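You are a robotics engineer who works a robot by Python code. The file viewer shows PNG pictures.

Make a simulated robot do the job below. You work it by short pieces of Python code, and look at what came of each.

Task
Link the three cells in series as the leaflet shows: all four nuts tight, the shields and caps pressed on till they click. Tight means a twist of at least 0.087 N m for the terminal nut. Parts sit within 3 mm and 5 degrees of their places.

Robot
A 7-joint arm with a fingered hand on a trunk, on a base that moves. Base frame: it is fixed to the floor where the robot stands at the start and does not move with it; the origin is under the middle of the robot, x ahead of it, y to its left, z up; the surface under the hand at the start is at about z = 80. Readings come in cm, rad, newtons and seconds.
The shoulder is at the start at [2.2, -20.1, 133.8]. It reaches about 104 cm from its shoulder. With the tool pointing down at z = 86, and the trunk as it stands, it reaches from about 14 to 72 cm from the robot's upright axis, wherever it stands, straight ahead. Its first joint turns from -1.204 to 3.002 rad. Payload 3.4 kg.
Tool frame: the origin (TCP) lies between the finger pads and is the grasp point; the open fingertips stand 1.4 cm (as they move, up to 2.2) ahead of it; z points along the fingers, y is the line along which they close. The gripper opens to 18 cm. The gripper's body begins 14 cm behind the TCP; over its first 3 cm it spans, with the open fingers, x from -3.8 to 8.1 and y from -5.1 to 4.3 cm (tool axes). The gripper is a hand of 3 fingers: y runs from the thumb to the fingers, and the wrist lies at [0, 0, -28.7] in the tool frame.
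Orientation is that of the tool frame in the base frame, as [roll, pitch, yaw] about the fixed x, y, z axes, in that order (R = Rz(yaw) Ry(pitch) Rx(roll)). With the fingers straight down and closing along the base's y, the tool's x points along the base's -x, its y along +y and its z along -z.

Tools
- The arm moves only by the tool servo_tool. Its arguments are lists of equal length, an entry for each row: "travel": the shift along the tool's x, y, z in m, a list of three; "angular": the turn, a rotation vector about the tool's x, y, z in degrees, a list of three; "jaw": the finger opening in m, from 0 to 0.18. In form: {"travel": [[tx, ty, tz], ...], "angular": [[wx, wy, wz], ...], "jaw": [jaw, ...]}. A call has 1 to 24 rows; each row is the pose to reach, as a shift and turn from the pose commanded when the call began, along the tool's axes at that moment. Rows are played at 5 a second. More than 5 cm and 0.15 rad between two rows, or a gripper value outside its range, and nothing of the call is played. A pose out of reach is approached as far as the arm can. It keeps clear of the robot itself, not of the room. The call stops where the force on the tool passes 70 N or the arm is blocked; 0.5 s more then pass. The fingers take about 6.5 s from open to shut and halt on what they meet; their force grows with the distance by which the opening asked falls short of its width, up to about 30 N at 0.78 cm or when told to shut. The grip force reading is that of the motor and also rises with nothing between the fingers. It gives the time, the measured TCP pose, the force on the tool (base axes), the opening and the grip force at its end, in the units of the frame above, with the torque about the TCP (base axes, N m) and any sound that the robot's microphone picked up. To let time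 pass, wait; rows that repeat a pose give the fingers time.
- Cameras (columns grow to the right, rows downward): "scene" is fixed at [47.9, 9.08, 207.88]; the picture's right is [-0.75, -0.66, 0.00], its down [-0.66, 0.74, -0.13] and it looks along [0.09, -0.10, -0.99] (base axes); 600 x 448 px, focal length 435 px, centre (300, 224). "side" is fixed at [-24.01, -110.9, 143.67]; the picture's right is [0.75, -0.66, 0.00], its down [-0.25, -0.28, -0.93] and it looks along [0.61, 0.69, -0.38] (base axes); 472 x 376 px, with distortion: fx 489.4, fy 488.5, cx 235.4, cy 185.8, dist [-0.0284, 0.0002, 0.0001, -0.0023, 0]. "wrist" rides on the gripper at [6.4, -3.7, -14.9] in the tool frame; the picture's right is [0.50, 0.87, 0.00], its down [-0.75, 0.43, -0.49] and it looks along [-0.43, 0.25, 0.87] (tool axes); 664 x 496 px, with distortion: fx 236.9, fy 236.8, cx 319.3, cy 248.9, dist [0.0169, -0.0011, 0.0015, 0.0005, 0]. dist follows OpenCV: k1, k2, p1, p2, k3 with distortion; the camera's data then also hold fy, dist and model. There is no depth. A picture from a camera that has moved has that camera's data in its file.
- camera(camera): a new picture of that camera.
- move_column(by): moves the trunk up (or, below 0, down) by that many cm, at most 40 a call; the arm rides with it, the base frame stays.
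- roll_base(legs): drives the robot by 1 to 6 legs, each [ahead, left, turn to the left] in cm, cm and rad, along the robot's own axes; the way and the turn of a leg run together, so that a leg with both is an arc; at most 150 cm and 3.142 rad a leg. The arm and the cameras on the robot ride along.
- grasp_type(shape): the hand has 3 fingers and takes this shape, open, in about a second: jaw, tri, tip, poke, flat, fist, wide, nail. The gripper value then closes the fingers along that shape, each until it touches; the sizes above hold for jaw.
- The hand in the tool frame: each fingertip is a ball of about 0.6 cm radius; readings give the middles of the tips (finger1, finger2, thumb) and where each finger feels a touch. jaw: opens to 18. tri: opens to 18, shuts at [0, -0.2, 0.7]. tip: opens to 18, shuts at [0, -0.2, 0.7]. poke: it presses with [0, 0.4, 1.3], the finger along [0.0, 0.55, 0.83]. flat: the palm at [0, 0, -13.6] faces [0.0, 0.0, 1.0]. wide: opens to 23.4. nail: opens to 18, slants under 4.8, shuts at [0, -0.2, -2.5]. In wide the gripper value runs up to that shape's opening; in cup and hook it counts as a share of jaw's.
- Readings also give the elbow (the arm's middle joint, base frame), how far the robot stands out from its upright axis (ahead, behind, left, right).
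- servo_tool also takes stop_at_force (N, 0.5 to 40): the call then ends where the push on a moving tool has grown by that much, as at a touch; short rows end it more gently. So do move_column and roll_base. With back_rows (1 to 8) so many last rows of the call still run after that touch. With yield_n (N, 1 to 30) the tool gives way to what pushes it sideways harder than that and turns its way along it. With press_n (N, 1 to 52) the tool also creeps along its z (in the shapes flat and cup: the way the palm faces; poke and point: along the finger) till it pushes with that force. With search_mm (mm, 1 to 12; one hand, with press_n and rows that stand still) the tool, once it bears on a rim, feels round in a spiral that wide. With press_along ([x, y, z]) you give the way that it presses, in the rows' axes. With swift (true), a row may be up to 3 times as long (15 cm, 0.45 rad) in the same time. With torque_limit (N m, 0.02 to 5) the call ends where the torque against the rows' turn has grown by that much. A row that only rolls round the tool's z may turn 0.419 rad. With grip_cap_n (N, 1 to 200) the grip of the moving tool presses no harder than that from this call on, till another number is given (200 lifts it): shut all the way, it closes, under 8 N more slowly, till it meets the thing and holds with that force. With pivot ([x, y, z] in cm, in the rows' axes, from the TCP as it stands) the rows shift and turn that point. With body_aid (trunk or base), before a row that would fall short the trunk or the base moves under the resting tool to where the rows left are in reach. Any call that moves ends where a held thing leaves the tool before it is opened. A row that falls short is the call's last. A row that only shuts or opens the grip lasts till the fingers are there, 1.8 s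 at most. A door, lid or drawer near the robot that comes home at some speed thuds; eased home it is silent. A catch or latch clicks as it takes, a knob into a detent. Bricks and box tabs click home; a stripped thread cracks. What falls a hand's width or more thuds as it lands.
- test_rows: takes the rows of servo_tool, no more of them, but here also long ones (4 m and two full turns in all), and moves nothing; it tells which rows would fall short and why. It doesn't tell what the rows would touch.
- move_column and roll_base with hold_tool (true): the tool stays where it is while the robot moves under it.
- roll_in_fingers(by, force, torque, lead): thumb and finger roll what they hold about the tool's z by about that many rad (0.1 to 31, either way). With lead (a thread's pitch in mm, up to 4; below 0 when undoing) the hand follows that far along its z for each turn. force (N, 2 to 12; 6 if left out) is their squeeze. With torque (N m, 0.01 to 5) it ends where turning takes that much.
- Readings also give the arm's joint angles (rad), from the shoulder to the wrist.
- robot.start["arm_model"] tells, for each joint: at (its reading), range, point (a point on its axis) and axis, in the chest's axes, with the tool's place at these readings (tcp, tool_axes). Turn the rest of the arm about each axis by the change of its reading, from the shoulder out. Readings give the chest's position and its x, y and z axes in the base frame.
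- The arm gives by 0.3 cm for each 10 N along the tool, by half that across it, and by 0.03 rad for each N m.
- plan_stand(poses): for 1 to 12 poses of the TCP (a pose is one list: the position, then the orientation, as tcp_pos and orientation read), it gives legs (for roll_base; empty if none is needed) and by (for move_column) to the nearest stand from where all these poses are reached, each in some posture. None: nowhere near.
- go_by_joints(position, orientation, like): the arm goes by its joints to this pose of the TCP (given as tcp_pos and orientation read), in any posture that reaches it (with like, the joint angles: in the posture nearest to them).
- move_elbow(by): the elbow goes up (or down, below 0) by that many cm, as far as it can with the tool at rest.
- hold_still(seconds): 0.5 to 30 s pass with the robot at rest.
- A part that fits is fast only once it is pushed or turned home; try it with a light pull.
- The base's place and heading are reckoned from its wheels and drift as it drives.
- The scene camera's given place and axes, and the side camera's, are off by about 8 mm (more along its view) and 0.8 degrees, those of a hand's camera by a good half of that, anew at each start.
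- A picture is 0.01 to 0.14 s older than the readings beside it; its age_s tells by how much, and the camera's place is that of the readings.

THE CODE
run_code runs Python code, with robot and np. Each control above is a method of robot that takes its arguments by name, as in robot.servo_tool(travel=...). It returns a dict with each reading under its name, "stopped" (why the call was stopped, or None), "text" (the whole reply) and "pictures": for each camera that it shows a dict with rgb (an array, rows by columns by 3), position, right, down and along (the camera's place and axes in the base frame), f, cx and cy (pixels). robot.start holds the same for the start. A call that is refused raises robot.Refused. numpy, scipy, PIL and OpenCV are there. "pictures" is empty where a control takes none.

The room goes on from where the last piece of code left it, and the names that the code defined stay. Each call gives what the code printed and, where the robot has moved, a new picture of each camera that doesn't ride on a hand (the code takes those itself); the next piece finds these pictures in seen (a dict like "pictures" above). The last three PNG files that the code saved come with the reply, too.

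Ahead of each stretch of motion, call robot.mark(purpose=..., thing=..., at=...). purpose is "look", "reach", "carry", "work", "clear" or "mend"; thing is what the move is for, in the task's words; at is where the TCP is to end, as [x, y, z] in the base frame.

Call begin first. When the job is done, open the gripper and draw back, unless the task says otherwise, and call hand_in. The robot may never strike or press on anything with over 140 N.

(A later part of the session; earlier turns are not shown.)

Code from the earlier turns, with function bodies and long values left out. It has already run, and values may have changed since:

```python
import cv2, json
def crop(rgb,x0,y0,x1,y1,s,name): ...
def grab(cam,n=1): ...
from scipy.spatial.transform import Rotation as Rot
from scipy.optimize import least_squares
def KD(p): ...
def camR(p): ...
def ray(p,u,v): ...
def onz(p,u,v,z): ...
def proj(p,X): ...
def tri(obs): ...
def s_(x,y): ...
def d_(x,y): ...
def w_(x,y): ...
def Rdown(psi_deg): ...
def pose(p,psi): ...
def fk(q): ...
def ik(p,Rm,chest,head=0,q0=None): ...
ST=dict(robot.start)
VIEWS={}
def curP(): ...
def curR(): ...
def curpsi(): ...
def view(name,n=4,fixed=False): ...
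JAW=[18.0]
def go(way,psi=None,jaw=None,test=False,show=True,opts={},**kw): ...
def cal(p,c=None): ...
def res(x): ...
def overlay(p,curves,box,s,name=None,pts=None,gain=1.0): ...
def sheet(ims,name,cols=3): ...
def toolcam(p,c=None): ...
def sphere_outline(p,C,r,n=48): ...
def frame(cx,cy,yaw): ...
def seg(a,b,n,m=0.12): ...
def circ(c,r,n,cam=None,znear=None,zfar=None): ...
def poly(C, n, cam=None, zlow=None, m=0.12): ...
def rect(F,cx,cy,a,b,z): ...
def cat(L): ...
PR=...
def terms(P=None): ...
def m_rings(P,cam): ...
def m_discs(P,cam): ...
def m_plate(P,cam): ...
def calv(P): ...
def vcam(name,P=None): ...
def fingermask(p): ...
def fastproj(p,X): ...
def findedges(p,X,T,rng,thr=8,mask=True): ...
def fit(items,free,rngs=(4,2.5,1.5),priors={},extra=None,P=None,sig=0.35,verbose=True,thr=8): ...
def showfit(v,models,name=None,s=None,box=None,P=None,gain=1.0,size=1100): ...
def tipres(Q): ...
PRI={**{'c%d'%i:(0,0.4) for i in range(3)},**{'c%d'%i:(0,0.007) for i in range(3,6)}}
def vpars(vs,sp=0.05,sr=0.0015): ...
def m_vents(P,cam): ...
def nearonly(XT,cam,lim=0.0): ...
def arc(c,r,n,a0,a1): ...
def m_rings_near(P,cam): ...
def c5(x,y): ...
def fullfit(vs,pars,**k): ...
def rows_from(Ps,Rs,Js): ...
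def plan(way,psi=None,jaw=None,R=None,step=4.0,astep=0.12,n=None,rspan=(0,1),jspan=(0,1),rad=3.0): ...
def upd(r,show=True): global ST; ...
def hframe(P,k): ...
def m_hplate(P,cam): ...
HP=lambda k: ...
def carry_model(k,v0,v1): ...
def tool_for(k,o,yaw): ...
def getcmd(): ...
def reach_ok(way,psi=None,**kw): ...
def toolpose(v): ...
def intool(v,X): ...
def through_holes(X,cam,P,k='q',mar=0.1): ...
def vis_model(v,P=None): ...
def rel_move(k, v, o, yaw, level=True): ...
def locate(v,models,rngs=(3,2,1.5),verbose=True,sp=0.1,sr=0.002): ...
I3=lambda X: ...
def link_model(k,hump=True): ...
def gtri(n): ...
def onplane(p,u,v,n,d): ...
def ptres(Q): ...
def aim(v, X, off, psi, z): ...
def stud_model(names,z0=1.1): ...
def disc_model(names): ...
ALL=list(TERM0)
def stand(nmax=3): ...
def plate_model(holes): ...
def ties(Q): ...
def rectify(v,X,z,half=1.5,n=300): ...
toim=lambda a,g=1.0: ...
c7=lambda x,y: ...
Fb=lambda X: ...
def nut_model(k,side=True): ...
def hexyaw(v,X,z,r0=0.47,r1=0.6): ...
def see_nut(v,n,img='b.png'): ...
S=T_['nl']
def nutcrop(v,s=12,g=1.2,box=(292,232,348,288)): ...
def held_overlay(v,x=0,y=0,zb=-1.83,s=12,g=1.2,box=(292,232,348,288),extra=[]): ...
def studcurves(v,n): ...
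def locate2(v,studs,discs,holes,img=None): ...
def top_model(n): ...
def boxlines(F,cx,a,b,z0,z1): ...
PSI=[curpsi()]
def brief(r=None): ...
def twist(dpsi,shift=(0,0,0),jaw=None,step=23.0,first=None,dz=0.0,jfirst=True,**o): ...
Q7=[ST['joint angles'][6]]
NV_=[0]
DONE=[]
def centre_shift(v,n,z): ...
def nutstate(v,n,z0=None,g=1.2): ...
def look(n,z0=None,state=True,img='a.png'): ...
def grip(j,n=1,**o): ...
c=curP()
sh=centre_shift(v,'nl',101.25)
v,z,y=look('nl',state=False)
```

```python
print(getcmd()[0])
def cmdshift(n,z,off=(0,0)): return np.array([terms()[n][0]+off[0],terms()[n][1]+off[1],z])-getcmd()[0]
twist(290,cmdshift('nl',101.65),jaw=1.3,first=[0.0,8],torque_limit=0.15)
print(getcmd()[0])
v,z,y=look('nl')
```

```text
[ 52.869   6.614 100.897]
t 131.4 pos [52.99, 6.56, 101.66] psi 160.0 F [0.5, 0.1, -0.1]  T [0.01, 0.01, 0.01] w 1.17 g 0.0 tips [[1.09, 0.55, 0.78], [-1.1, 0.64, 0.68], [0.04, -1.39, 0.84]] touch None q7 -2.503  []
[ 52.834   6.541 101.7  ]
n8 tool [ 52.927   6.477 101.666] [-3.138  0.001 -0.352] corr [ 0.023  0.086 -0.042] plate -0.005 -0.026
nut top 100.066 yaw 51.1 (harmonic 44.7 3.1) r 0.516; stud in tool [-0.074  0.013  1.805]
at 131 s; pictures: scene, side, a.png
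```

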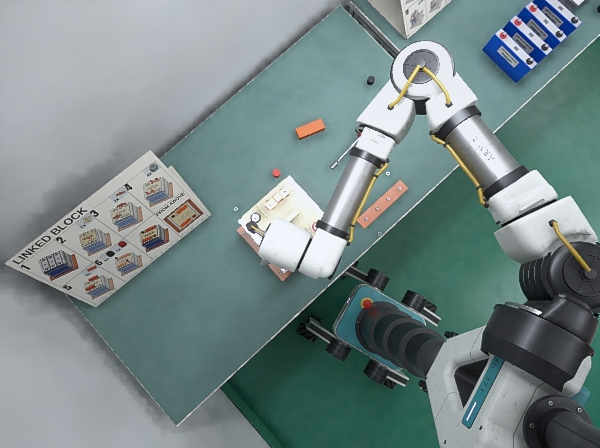

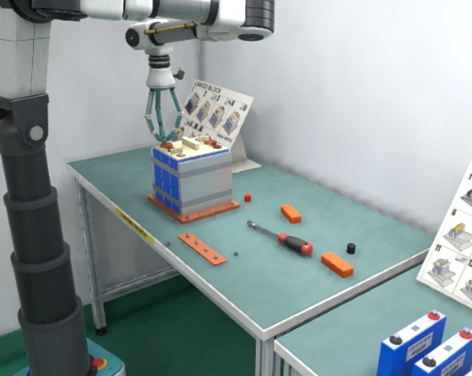

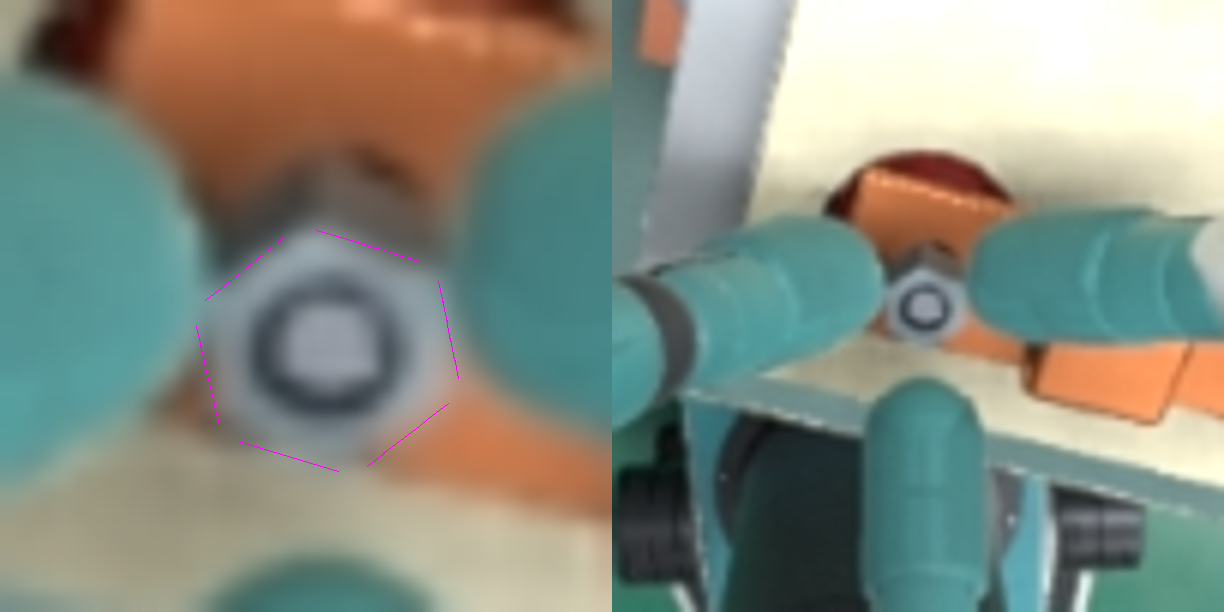

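```python
from scipy.special import erf
def delta(v,n,z=None,rh=None,rs=None):
    c=vcam(v);S=terms()[n];z=z or PR['Tz'];u=proj(c,[S[0],S[1],z])[0]
    U,V=np.meshgrid(np.arange(int(u[0])-10,int(u[0])+12),np.arange(int(u[1])-10,int(u[1])+12))
    G=np.array([onz(c,a,b,z)[:2]-S[:2] for a,b in zip(U.ravel(),V.ravel())]);I=VIEWS[v]['rgb'][V.ravel(),U.ravel()].mean(1)
    d=(S[:2]-c['position'][:2])/(c['position'][2]-z)
    x=np.array([0,0,0.05,np.percentile(I,80),I.min(),np.percentile(I,80),0.34,0.21,0.045])
    for it in range(2):
        m=np.linalg.norm(G-x[:2],axis=1)<0.44
        def f(x):
            a=0.5*(1+erf((x[6]-np.linalg.norm(G[m]-x[:2],axis=1))/x[8]/1.414));b=0.5*(1+erf((x[7]-np.linalg.norm(G[m]-x[:2]+d*x[2],axis=1))/x[8]/1.414))
            return np.r_[x[3]*(1-a)+x[4]*(a-b)+x[5]*b-I[m],(x[6]-0.335)*600,(x[7]-0.21)*600,(x[8]-0.045)*600]
        s=least_squares(f,x);x=s.x
    return round(x[2],3),x[:2],x[6:],round(np.std(s.fun),1)
for vv,zz in[('w36',100.12),('n1',100.14),('n2',100.14),('n3',100.14),('n5',100.06),('n8',100.0)]: print(vv,delta(vv,'nl',zz))
twist(-290,cmdshift('nl',101.2),jaw=0.6,first=[0.0,0.0,0.0,8],step=20,press_n=4,torque_limit=0.1,grip_cap_n=1)
print(getcmd()[0])
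v,z,y=look('nl',state=False)
```

```text
w36 (np.float64(0.152), array([0.022, 0.017]), array([0.31, 0.21, 0.04]), np.float64(14.5))
n1 (np.float64(0.19), array([-0.034,  0.005]), array([0.32 , 0.207, 0.038]), np.float64(7.6))
n2 (np.float64(0.185), array([-0.005, -0.005]), array([0.322, 0.208, 0.037]), np.float64(5.8))
n3 (np.float64(0.211), array([-0.026, -0.007]), array([0.319, 0.201, 0.049]), np.float64(6.7))
n5 (np.float64(0.164), array([-0.008, -0.033]), array([0.316, 0.203, 0.037]), np.float64(25.3))
n8 (np.float64(0.083), array([-0.035, -0.005]), array([0.323, 0.209, 0.043]), np.float64(7.7))
t 136.1 pos [53.26, 6.53, 100.46] psi -127.7 F [2.8, 0.7, 0.7]  T [-0.01, -0.03, 0.11] w 0.92 g 1.4 tips [[0.72, 0.42, 0.74], [-0.22, 1.27, 0.56], [0.04, -1.39, 0.84]] touch [None, [-1.27, 1.41, 0.66], [-0.14, -0.74, 0.8]] q7 2.311 stopped in row 19: the held thing left the tool; the commanded pose is now the measured one []
[ 53.144   6.484 100.513]
n9 tool [ 53.323   6.445 100.447] [-3.14  -0.001  0.914] corr [-0.073  0.119  0.083] plate 0.013 -0.005
stud in tool [-0.248 -0.402  0.586]
at 136 s; pictures: scene, side, a.png
```

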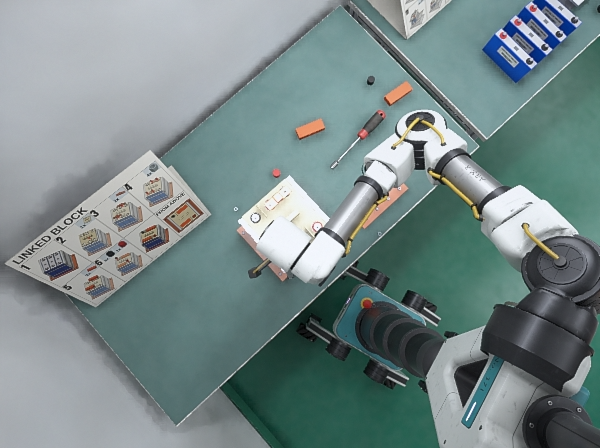

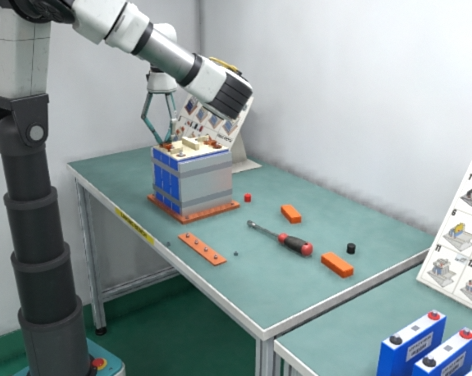

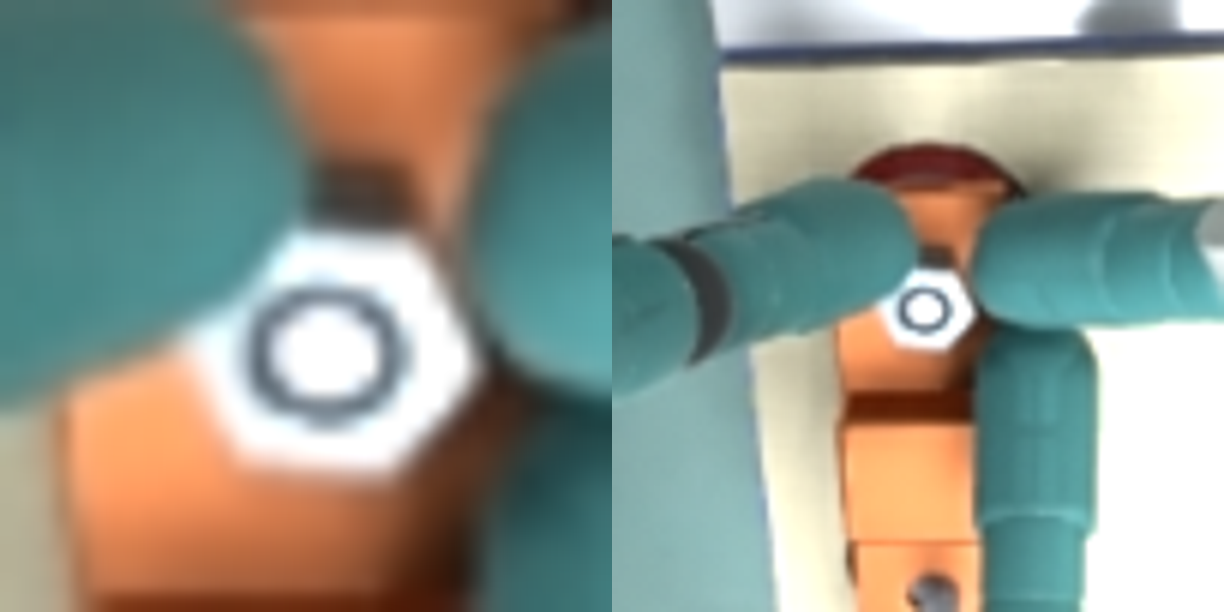

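```python
print(delta('n9','nl',99.9))
def rowsabs(L,**o):
    """L: list of (xyz in model frame, psi, jaw), commanded absolutely"""
    c0=getcmd()[0];rows=rows_from([curP()+np.array(p,float)-c0 for p,_,_ in L],[Rdown(a) for _,a,_ in L],[j for _,_,j in L])
    r=robot.servo_tool(**rows,**o);JAW[0]=L[-1][2];upd(r,False)
    g=L[-1][1] if not r['stopped'] else PSI[0]-np.degrees(ST['joint angles'][6]-Q7[0])
    PSI[0]=curpsi()+360*round((g-curpsi())/360);Q7[0]=ST['joint angles'][6];brief();return r
def ramp(a,b,step):
    n=max(1,int(np.ceil(abs(b-a)/step)));return list(a+(b-a)*np.arange(1,n+1)/n)
def at(n,z): return [terms()[n][0],terms()[n][1],z]
p0=PSI[0];print(p0)
L=[(at('nl',100.55),a,1.4) for a in[p0+8,p0+28,p0+48]]+[(at('nl',101.5),p0+56,1.4),(at('nl',101.5),p0+70,1.4)]+[(at('nl',101.5),a,1.4) for a in ramp(p0+70,165,23)]
rowsabs(L,grip_cap_n=3)
v,z,y=look('nl',99.9);print(delta(v,'nl',99.9))
```

```text
(np.float64(0.014), array([-0.007, -0.037]), array([0.324, 0.202, 0.033]), np.float64(16.2))
-127.68833577116146
t 139.7 pos [52.83, 6.65, 101.37] psi 165.1 F [-0.3, 0.1, 0.3]  T [0.03, 0.02, 0.02] w 1.29 g 0.1 tips [[1.13, 0.67, 0.85], [-1.18, 0.65, 0.79], [0.06, -1.32, 0.75]] touch None q7 -2.59  []
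n10 tool [ 52.823   6.435 101.381] [ 3.138  0.001 -0.263] corr [ 0.088  0.038 -0.058] plate 0.001 -0.019
nut top 99.992 yaw 15.0 (harmonic 13.2 2.5) r 0.505; stud in tool [ 0.015 -0.072  1.519]
(np.float64(0.041), array([-0.061, -0.012]), array([0.325, 0.216, 0.047]), np.float64(7.5))
at 140 s; pictures: scene, side, a.png
```

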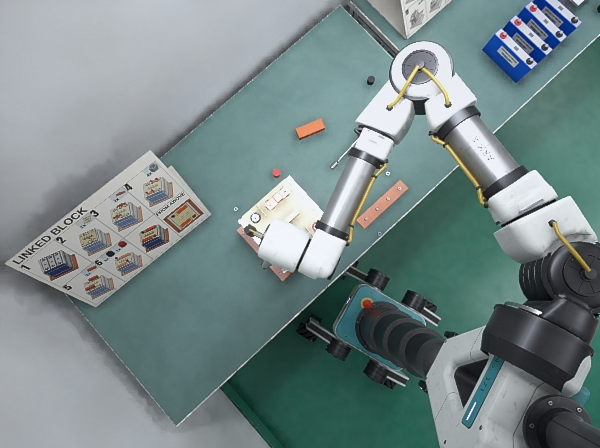

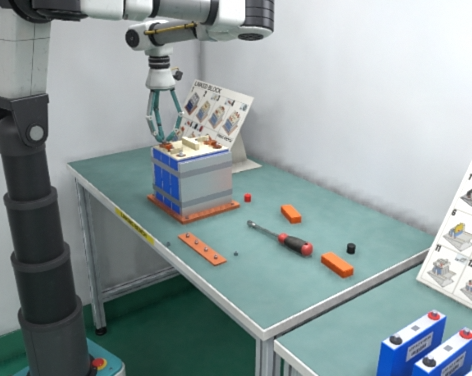

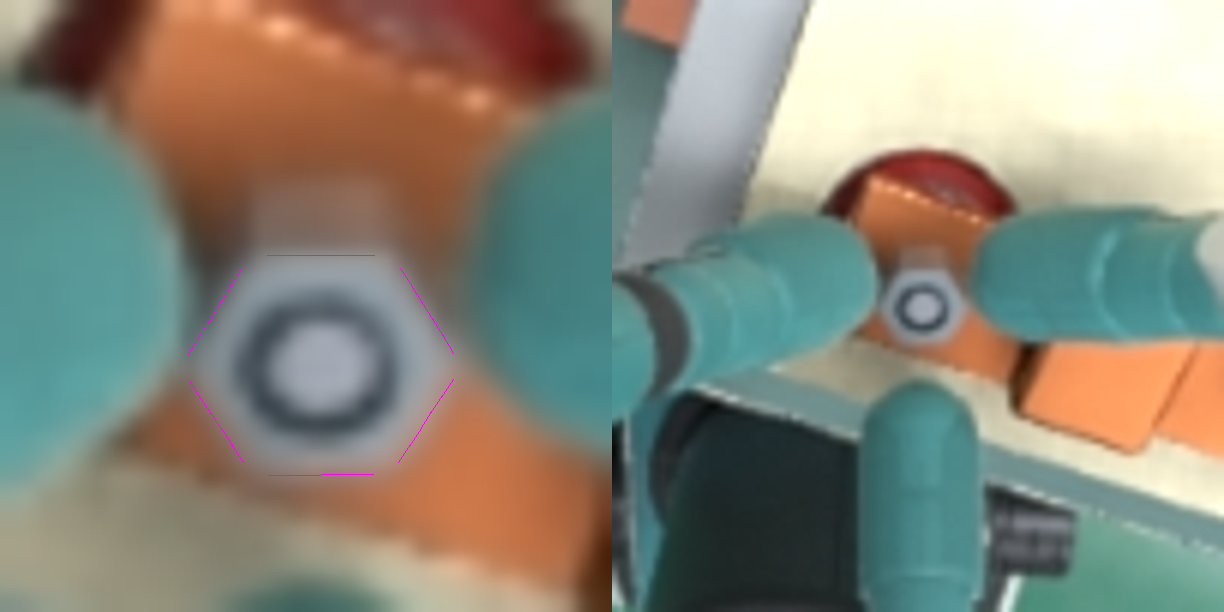

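```python
rowsabs([(at('nl',101.15),165,1.4),(at('nl',100.9),165,1.4)])
grip(0,grip_cap_n=3)
v,z,y=look('nl',state=False,img='b.png')
rowsabs([(at('nl',100.9),a,0) for a in [157]+ramp(157,-135,20)],torque_limit=0.08)
v,z,y=look('nl',state=False)
```

```text
t 140.5 pos [52.88, 6.41, 101.01] psi 165.0 F [-0.1, 0.3, 0.4]  T [0.01, 0.0, -0.04] w 1.29 g 0.1 tips [[1.13, 0.67, 0.85], [-1.18, 0.65, 0.79], [0.06, -1.32, 0.75]] touch None q7 -2.594  []
t 141.7 pos [52.88, 6.52, 101.1] psi 165.0 F [-0.6, 1.1, 5.1] [-0.22, 0.24, 1.85] T [0.02, 0.02, 0.03] w 0.31 g 2.8 tips [[0.49, 0.31, 0.66], [-0.55, 0.29, 0.72], [-0.03, -0.69, 0.58]] touch [[0.24, 0.12, 0.96], [-0.46, 0.22, 0.99], [-0.06, -0.37, 1.01]] q7 -2.594  []
n11 tool [ 52.929   6.326 101.127] [ 3.14   0.003 -0.263] corr [ 0.024 -0.021  0.081] plate -0.004 -0.01
stud in tool [-0.114 -0.147  1.265]
t 145.5 pos [52.85, 6.57, 101.07] psi -134.9 F [0.9, 0.1, 4.5]  T [0.03, -0.03, 0.0] w 0.37 g 2.4 tips [[0.57, 0.17, 0.66], [-0.5, 0.25, 0.67], [-0.03, -0.69, 0.58]] touch [[0.4, 0.04, 0.98], [-0.38, 0.07, 1.1], None] q7 2.487  []
n12 tool [ 52.968   6.424 101.066] [-3.137 -0.002  0.791] corr [ 0.057  0.021 -0.054] plate -0.007 0.02
stud in tool [-0.031 -0.126  1.205]
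at 146 s; pictures: scene, side, b.png, a.png
```

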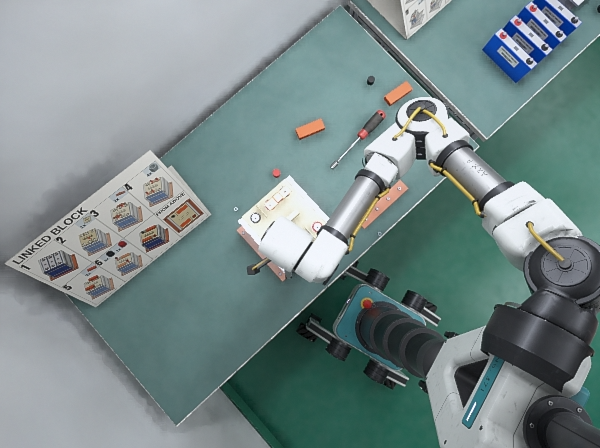

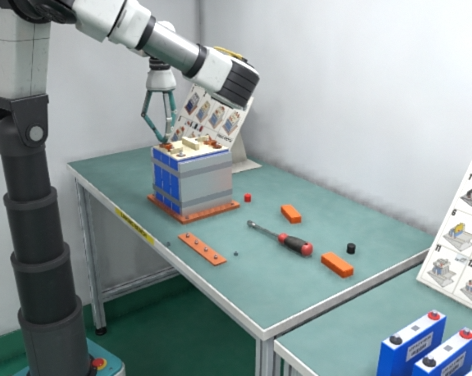

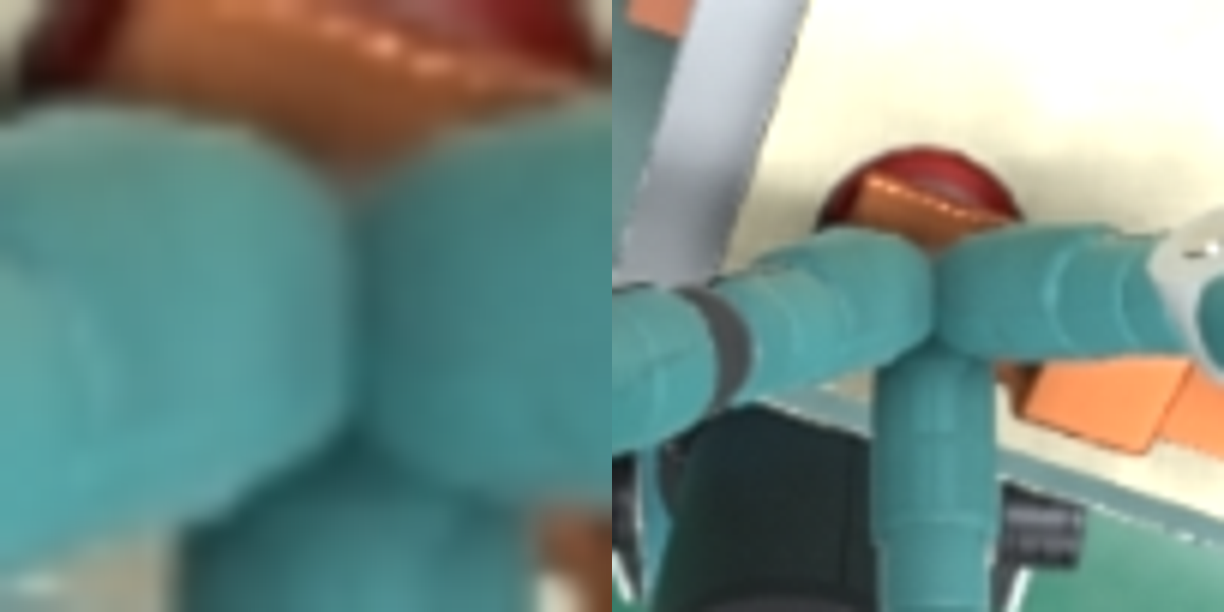

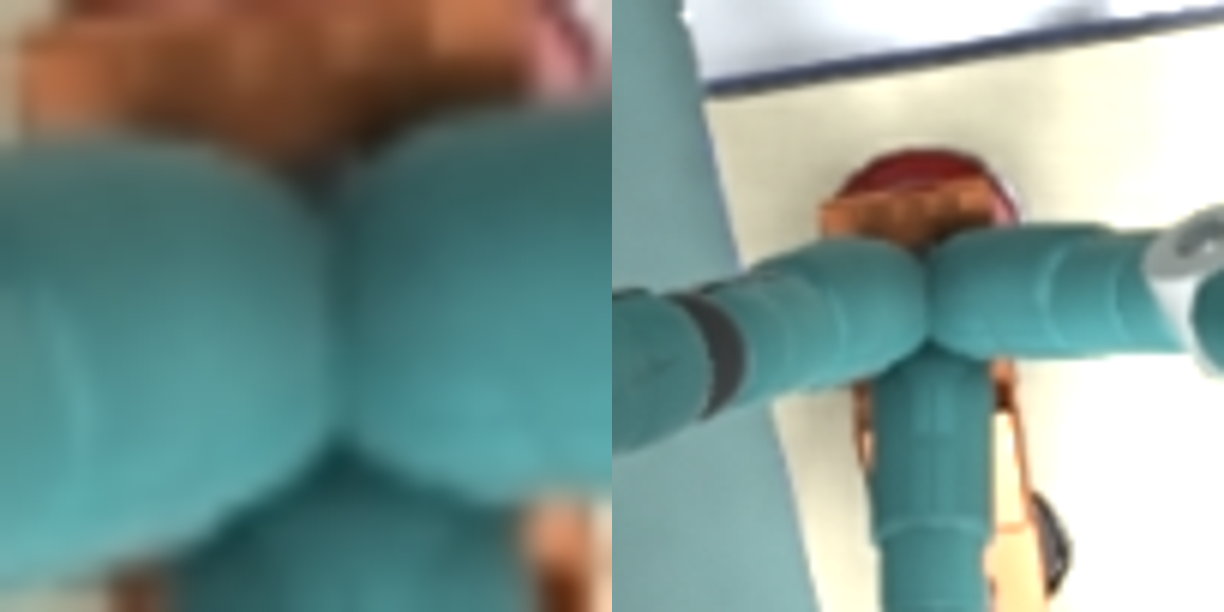

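```python
def windback(n,to=165,z=101.5,jaw=1.4,**o):
    p0=PSI[0];return rowsabs([(at(n,z),p0,jaw),(at(n,z),p0+8,jaw)]+[(at(n,z),a,jaw) for a in ramp(p0+8,to,23)],**o)
windback('nl')
v,z,y=look('nl',99.9);print(delta(v,'nl',99.9))
```

```text
t 149.1 pos [52.83, 6.43, 101.64] psi 165.0 F [0.3, -0.3, 0.1]  T [-0.01, -0.04, 0.04] w 1.42 g 0.2 tips [[1.16, 0.66, 0.74], [-1.11, 0.76, 0.7], [-0.05, -1.4, 0.74]] touch None q7 -2.583  []
n13 tool [ 52.832   6.33  101.55 ] [ 3.14   0.003 -0.265] corr [ 0.064  0.094 -0.013] plate -0.008 -0.02
nut top 99.929 yaw 37.3 (harmonic 36.9 3.0) r 0.507; stud in tool [-0.017 -0.169  1.688]
(np.float64(0.043), array([-0.048, -0.011]), array([0.324, 0.207, 0.044]), np.float64(8.1))
at 149 s; pictures: scene, side, a.png
```

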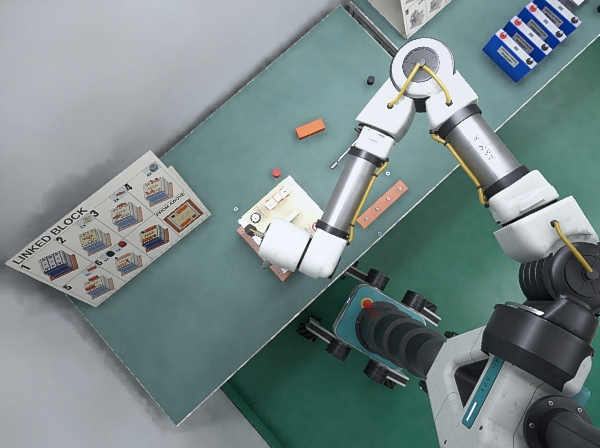

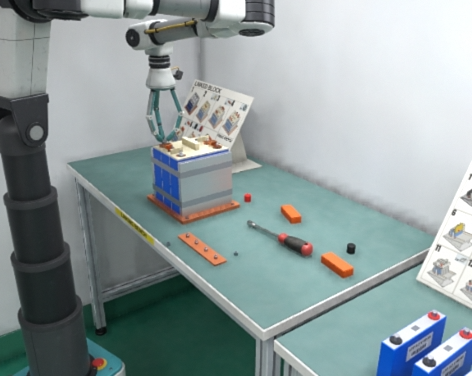

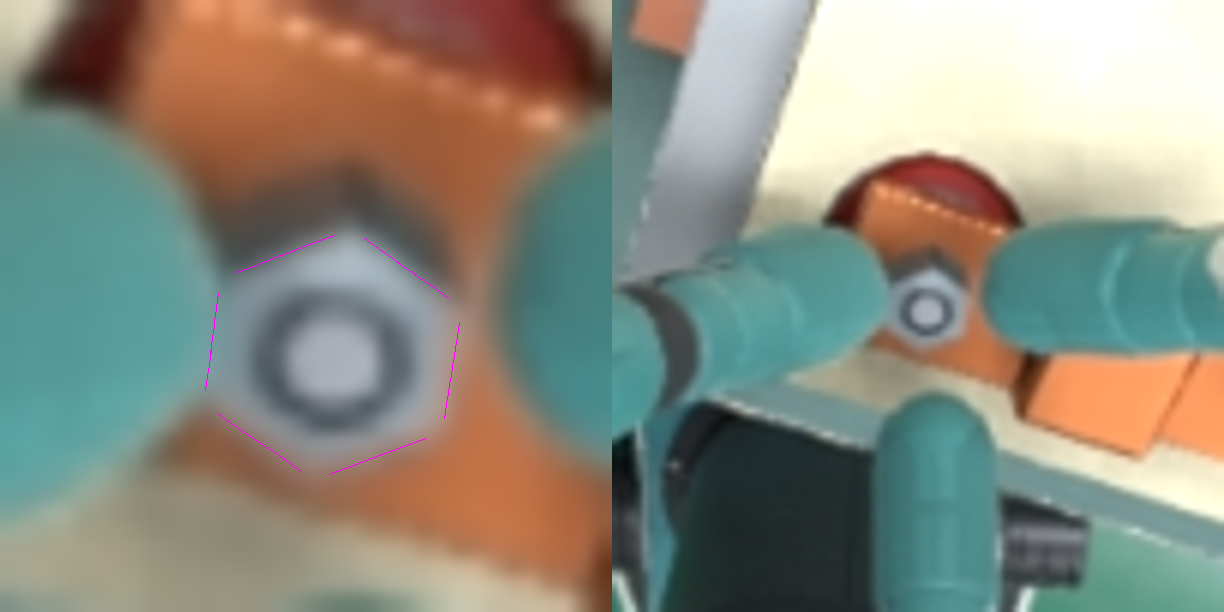

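```python
ZS=99.97
def nutheight(v,n,z=None,show=False):
    z=z or PR['Tz'];p=VIEWS[v];fm=fingermask(p).copy();p['fm']=np.zeros_like(fm);c=vcam(v);S=terms()[n]
    Q=dict(PR);Q.update(Tz=z,Tyaw=np.radians(hexyaw(v,S,z)[0]),Tr=0.51,Ux=0,Uy=0,Ur=0.21)
    def m_u(P,cam): return circ([S[0]+P['Ux'],S[1]+P['Uy'],ZS],P['Ur'],20)
    try:
        fit([(v,top_model(n))],['Tyaw','Tr','Tx','Ty'],P=Q,rngs=(2.0,1.4,1.1),priors=dict(Tr=(0.51,0.01)),verbose=False,thr=15)
        best=None
        for ux in np.arange(-0.1,0.11,0.02):
            for uy in np.arange(-0.1,0.11,0.02):
                sm=lambda r:cv2.remap(p['rgb'].astype(np.float32),*[a[None].astype(np.float32).copy() for a in fastproj(c,circ([S[0]+ux,S[1]+uy,ZS],r,16)[0]).T],cv2.INTER_CUBIC).mean()
                sc=sm(0.14)-sm(0.27)
                if best is None or sc>best[0]: best=(sc,ux,uy)
        Q.update(Ux=best[1],Uy=best[2])
        fit([(v,m_u)],['Ux','Uy','Ur'],P=Q,rngs=(0.8,0.7),priors=dict(Ur=(0.205,0.01)),verbose=False,thr=15)
    finally: p['fm']=fm
    d=(S[:2]-c['position'][:2])/(c['position'][2]-z);e=np.array([Q['Tx']-Q['Ux'],Q['Ty']-Q['Uy']])
    zz=z+e@d/(d@d);print(v,'top by stud %.3f  by plate %.3f  yaw %.1f  cross %.3f'%(zz,z+np.array([Q['Tx'],Q['Ty']])@d/(d@d),np.degrees(Q['Tyaw'])%60,np.cross(np.r_[e,0],np.r_[d,0])[2]/np.linalg.norm(d)));return zz,np.degrees(Q['Tyaw'])%60
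for vv,zz in[('w36',100.12),('n1',100.14),('n2',100.14),('n3',100.14),('n5',100.06),('n8',100.05),('n9',100.0),('n10',100.0),('n13',99.95)]: nutheight(vv,'nl',zz)
grip(0.2,grip_cap_n=8)
p0=PSI[0];A=ramp(p0-8,-135,20)
rowsabs([(at('nl',101.1),p0,0.2),(at('nl',100.82),p0,0.2),(at('nl',100.82),p0-8,0.2)]+[(at('nl',100.82-0.08*(i+1)/len(A)),a,0.2) for i,a in enumerate(A)],torque_limit=0.08,grip_cap_n=1.5)
v,z,y=look('nl',state=False,img='b.png')
windback('nl')
v,z,y=look('nl',99.87);nutheight(v,'nl')
```

```text
w36 top by stud 100.104  by plate 100.122  yaw 6.4  cross -0.004
n1 top by stud 100.081  by plate 100.174  yaw 4.4  cross 0.004
n2 top by stud 100.093  by plate 100.133  yaw 6.3  cross -0.001
n3 top by stud 100.072  by plate 100.141  yaw 3.0  cross 0.002
n5 top by stud 100.047  by plate 100.067  yaw 27.8  cross -0.022
n8 top by stud 99.995  by plate 100.047  yaw 48.4  cross -0.009
n9 top by stud 99.986  by plate 99.978  yaw 16.6  cross -0.017
n10 top by stud 99.956  by plate 99.992  yaw 15.8  cross -0.005
n13 top by stud 99.921  by plate 99.929  yaw 37.1  cross 0.005
t 150.3 pos [52.83, 6.42, 101.63] psi 164.9 F [0.3, 0.3, -0.8] [-0.09, -0.23, -0.19] T [0.02, -0.02, -0.01] w 0.0 g 3.2 tips [[0.46, 0.22, 0.74], [-0.59, 0.34, 0.83], [0.09, -0.53, 0.76]] touch None q7 -2.581  []
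t 154.5 pos [52.83, 6.41, 101.08] psi -134.7 F [-2.2, -2.5, 9.7]  T [-0.04, 0.0, 0.04] w 0.0 g 1.8 tips [[0.63, 0.29, 0.75], [-0.48, 0.44, 0.79], [-0.09, -0.46, 0.62]] touch [None, [-0.25, 0.3, 1.13], [0.03, -0.28, 1.07]] q7 2.501  []
n14 tool [ 52.971   6.461 101.128] [-3.137 -0.003  0.792] corr [-0.006  0.049  0.074] plate -0.008 0.019
stud in tool [-0.062 -0.103  1.266]
t 158.2 pos [52.89, 6.56, 101.46] psi 165.2 F [-0.9, 0.1, -0.2]  T [-0.01, -0.01, 0.01] w 1.36 g 0.1 tips [[1.12, 0.66, 0.75], [-1.17, 0.76, 0.72], [0.02, -1.25, 0.66]] touch None q7 -2.594  []
n15 tool [ 52.835   6.389 101.54 ] [-3.138  0.006 -0.262] corr [ 0.005  0.136 -0.012] plate -0.006 -0.019
nut top 99.848 yaw 18.0 (harmonic 16.6 2.5) r 0.508; stud in tool [ 0.001 -0.103  1.678]
n15 top by stud 99.829  by plate 99.850  yaw 18.2  cross -0.006
at 158 s; pictures: scene, side, b.png, a.png
```

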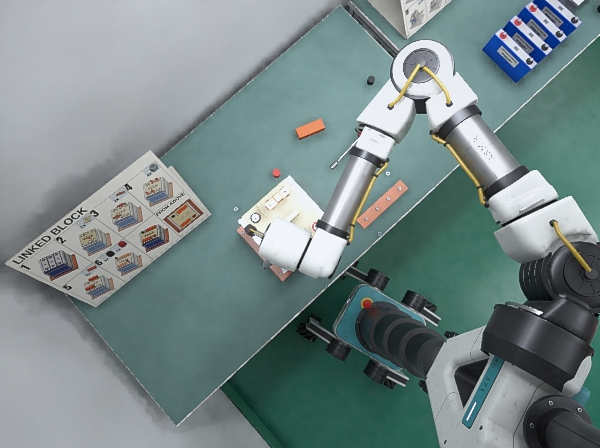

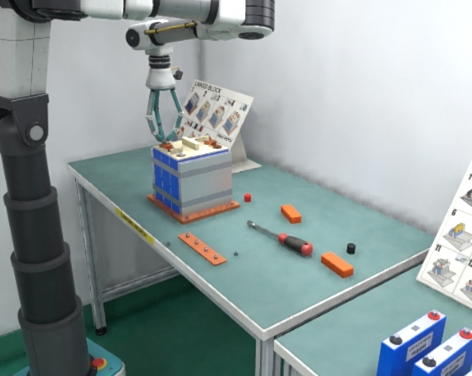

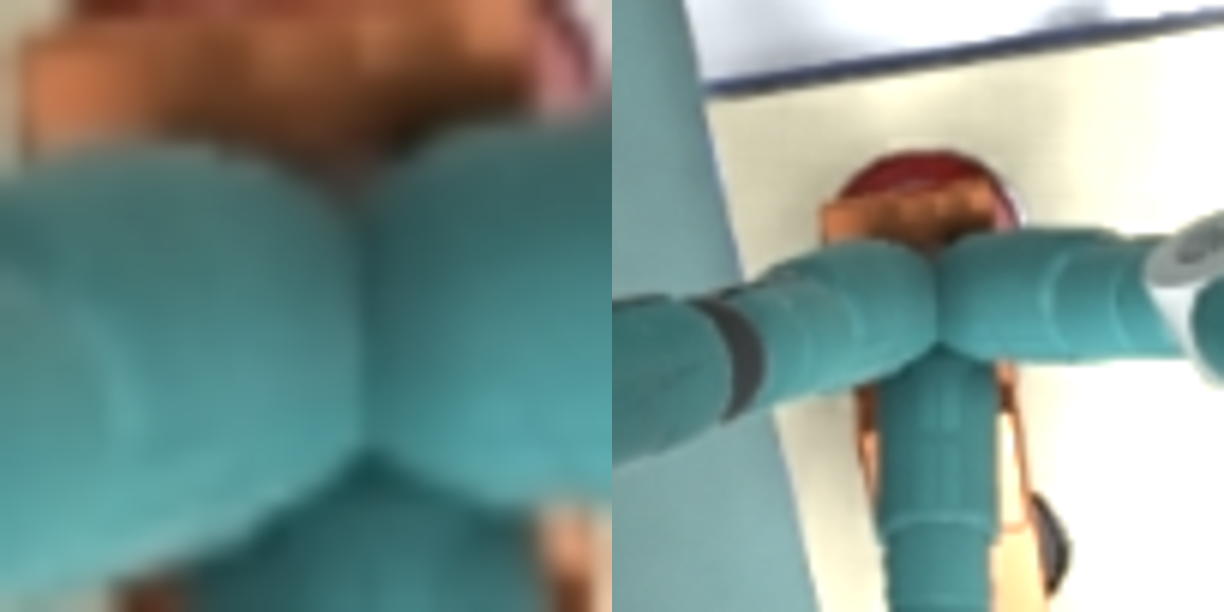

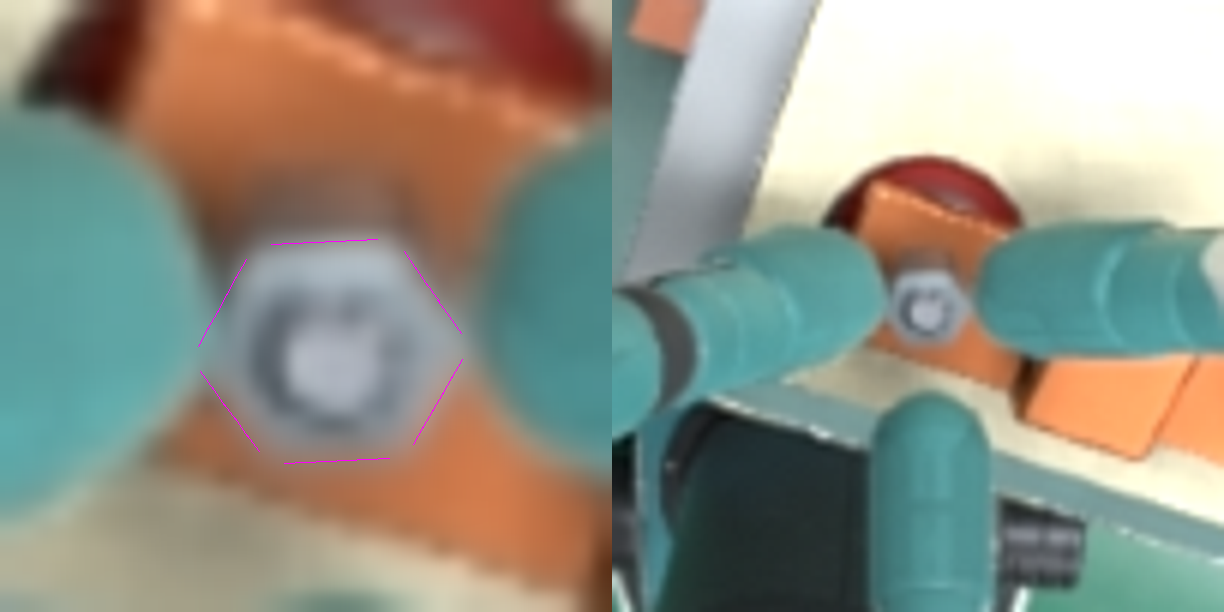

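```python
def spin(n,z0,j,to=-135,dz=0.07,cap=1.5):
    p0=PSI[0];A=ramp(p0-8,to,20)
    return rowsabs([(at(n,z0+0.3),p0,j),(at(n,z0),p0,j),(at(n,z0),p0-8,j)]+[(at(n,z0-dz*(i+1)/len(A)),a,j) for i,a in enumerate(A)],torque_limit=0.08,grip_cap_n=cap)
grip(0.45,grip_cap_n=8)
spin('nl',100.75,0.45)
v,z,y=look('nl',state=False,img='b.png')
if not ST['stopped']:
    windback('nl')
    v,z,y=look('nl',99.8);nutheight(v,'nl')
```

```text
t 159.7 pos [52.89, 6.54, 101.47] psi 165.2 F [0.9, 0.5, 0.4] [-0.02, -0.02, -0.01] T [-0.01, 0.01, -0.01] w 0.4 g 0.0 tips [[0.74, 0.38, 0.67], [-0.71, 0.42, 0.69], [-0.03, -0.91, 0.74]] touch None q7 -2.594  []
t 163.8 pos [52.76, 6.56, 100.82] psi -135.1 F [-0.6, 0.6, 4.9]  T [0.02, 0.01, -0.01] w 0.45 g 0.1 tips [[0.53, 0.43, 0.71], [-0.63, 0.34, 0.65], [-0.03, -0.91, 0.74]] touch [[0.4, 0.27, 1.14], [-0.45, 0.16, 1.16], [0.1, -0.56, 1.03]] q7 2.491  []
n16 tool [ 52.954   6.412 100.829] [-3.138  0.001  0.787] corr [ 0.013 -0.01   0.019] plate 0.001 0.0
stud in tool [-0.01  -0.127  0.968]
t 167.5 pos [52.81, 6.47, 101.41] psi 165.0 F [0.4, 0.4, 0.6]  T [-0.03, 0.03, 0.0] w 1.47 g 0.1 tips [[1.22, 0.74, 0.74], [-1.16, 0.73, 0.66], [-0.04, -1.36, 0.66]] touch None q7 -2.585  []
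n17 tool [ 52.807   6.319 101.479] [ 3.141  0.005 -0.264] corr [0.039 0.031 0.031] plate -0.006 -0.023
nut top 99.817 yaw 23.2 (harmonic 22.3 2.3) r 0.506; stud in tool [ 0.007 -0.184  1.617]
n17 top by stud 99.839  by plate 99.819  yaw 23.5  cross 0.004
at 167 s; pictures: scene, side, b.png, a.png
```

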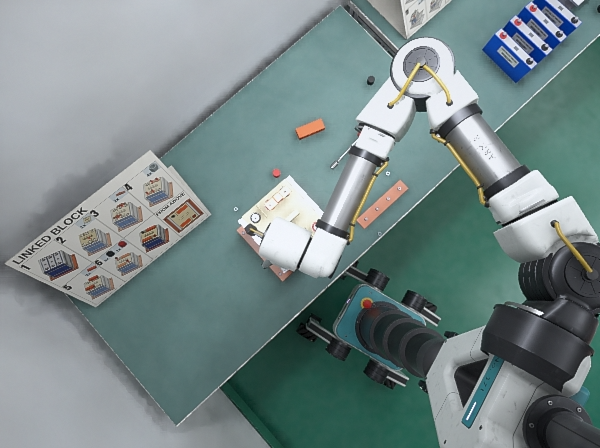

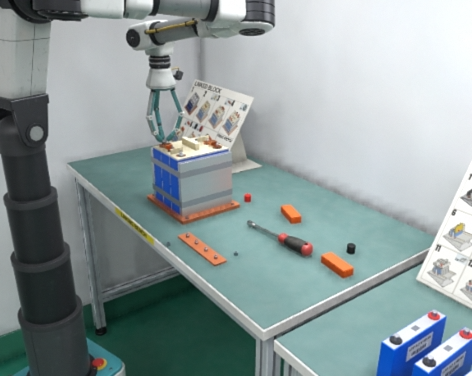

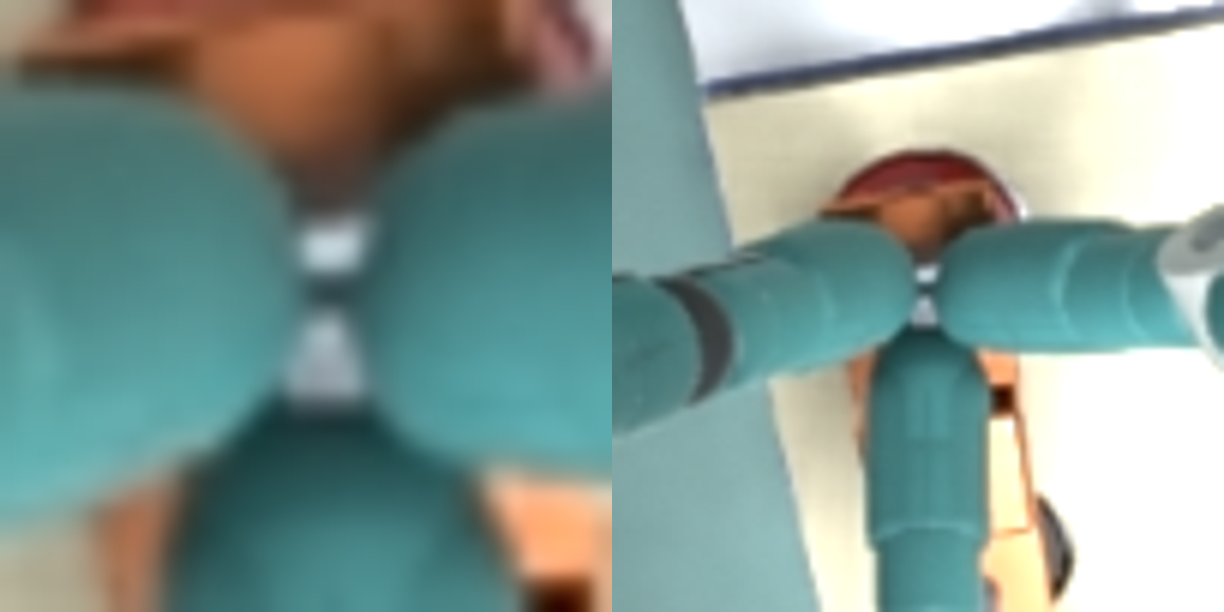

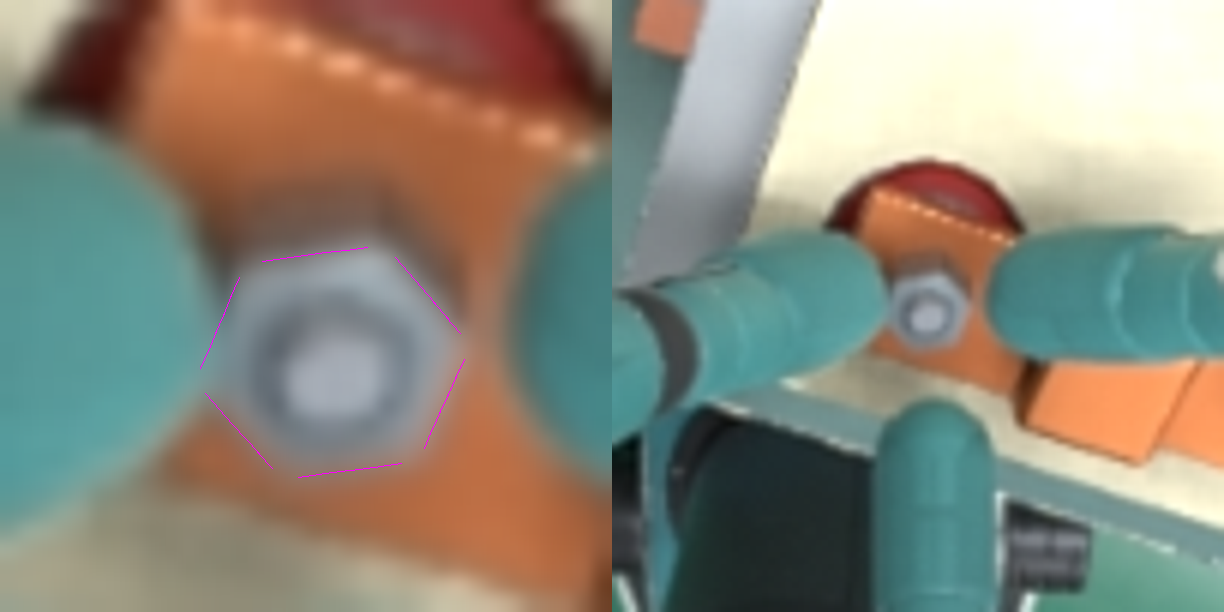

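```python
grip(0.45,grip_cap_n=8)
spin('nl',100.68,0.45,to=-110)
v,z,y=look('nl',state=False,img='b.png')
```

```text
t 168.5 pos [52.83, 6.47, 101.43] psi 164.9 F [0.7, 0.1, 0.7] [0.28, -0.24, -0.04] T [0.02, -0.03, -0.02] w 0.56 g 0.1 tips [[0.83, 0.37, 0.78], [-0.62, 0.53, 0.72], [0.05, -0.93, 0.69]] touch None q7 -2.583  []
t 172.4 pos [52.95, 6.44, 100.76] psi -110.4 F [-1.0, -0.7, 6.1]  T [0.0, 0.05, 0.05] w 0.69 g 1.1 tips [[0.67, 0.44, 0.57], [-0.59, 0.41, 0.56], [0.04, -0.72, 0.56]] touch [[0.38, 0.01, 0.93], [-0.3, 0.04, 0.85], [0.0, -0.58, 1.12]] q7 2.089  []
n18 tool [ 53.05    6.334 100.846] [-3.141  0.002  1.218] corr [-0.043  0.044  0.031] plate 0.012 0.002
stud in tool [ 0.085 -0.239  0.984]
at 172 s; pictures: scene, side, b.png
```

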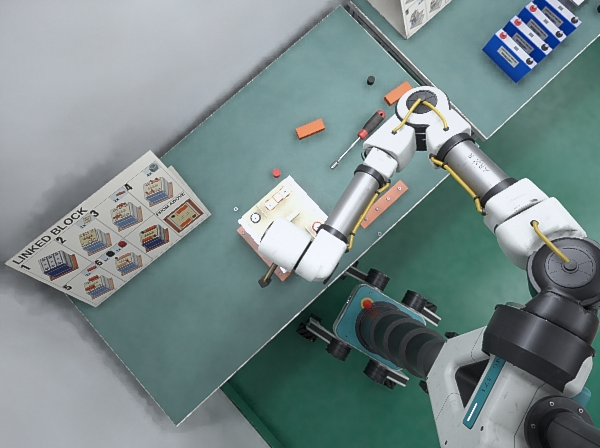

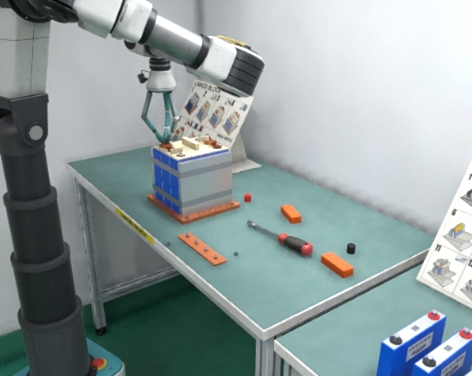

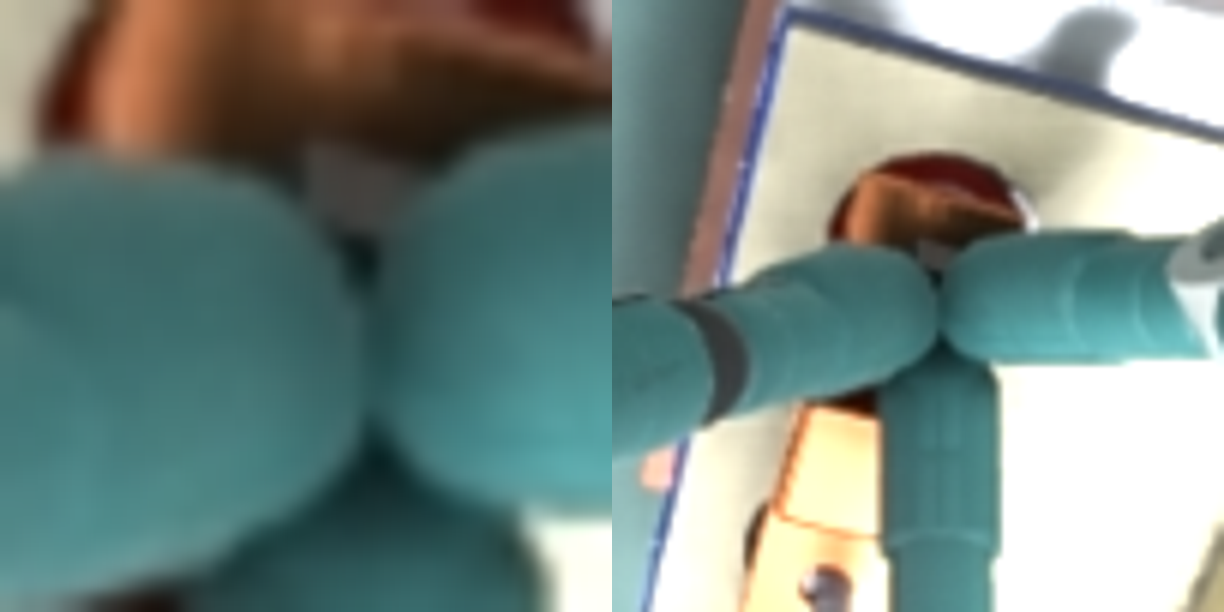

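```python
windback('nl',to=66)
v,z,y=look('nl',99.75);nutheight(v,'nl')
```

```text
t 175.1 pos [52.89, 6.44, 101.55] psi 65.9 F [0.3, -0.4, -0.4]  T [0.01, 0.01, 0.0] w 1.43 g 0.0 tips [[1.14, 0.66, 0.64], [-1.12, 0.73, 0.63], [0.06, -1.3, 0.7]] touch None q7 -0.894  []
n19 tool [ 52.801   6.467 101.518] [ 3.136  0.    -1.994] corr [ 0.093 -0.015  0.001] plate 0.002 0.004
nut top 99.727 yaw 22.4 (harmonic 25.1 3.4) r 0.508; stud in tool [-0.048 -0.044  1.656]
n19 top by stud 99.757  by plate 99.721  yaw 23.8  cross 0.000
at 175 s; pictures: scene, side, a.png
```

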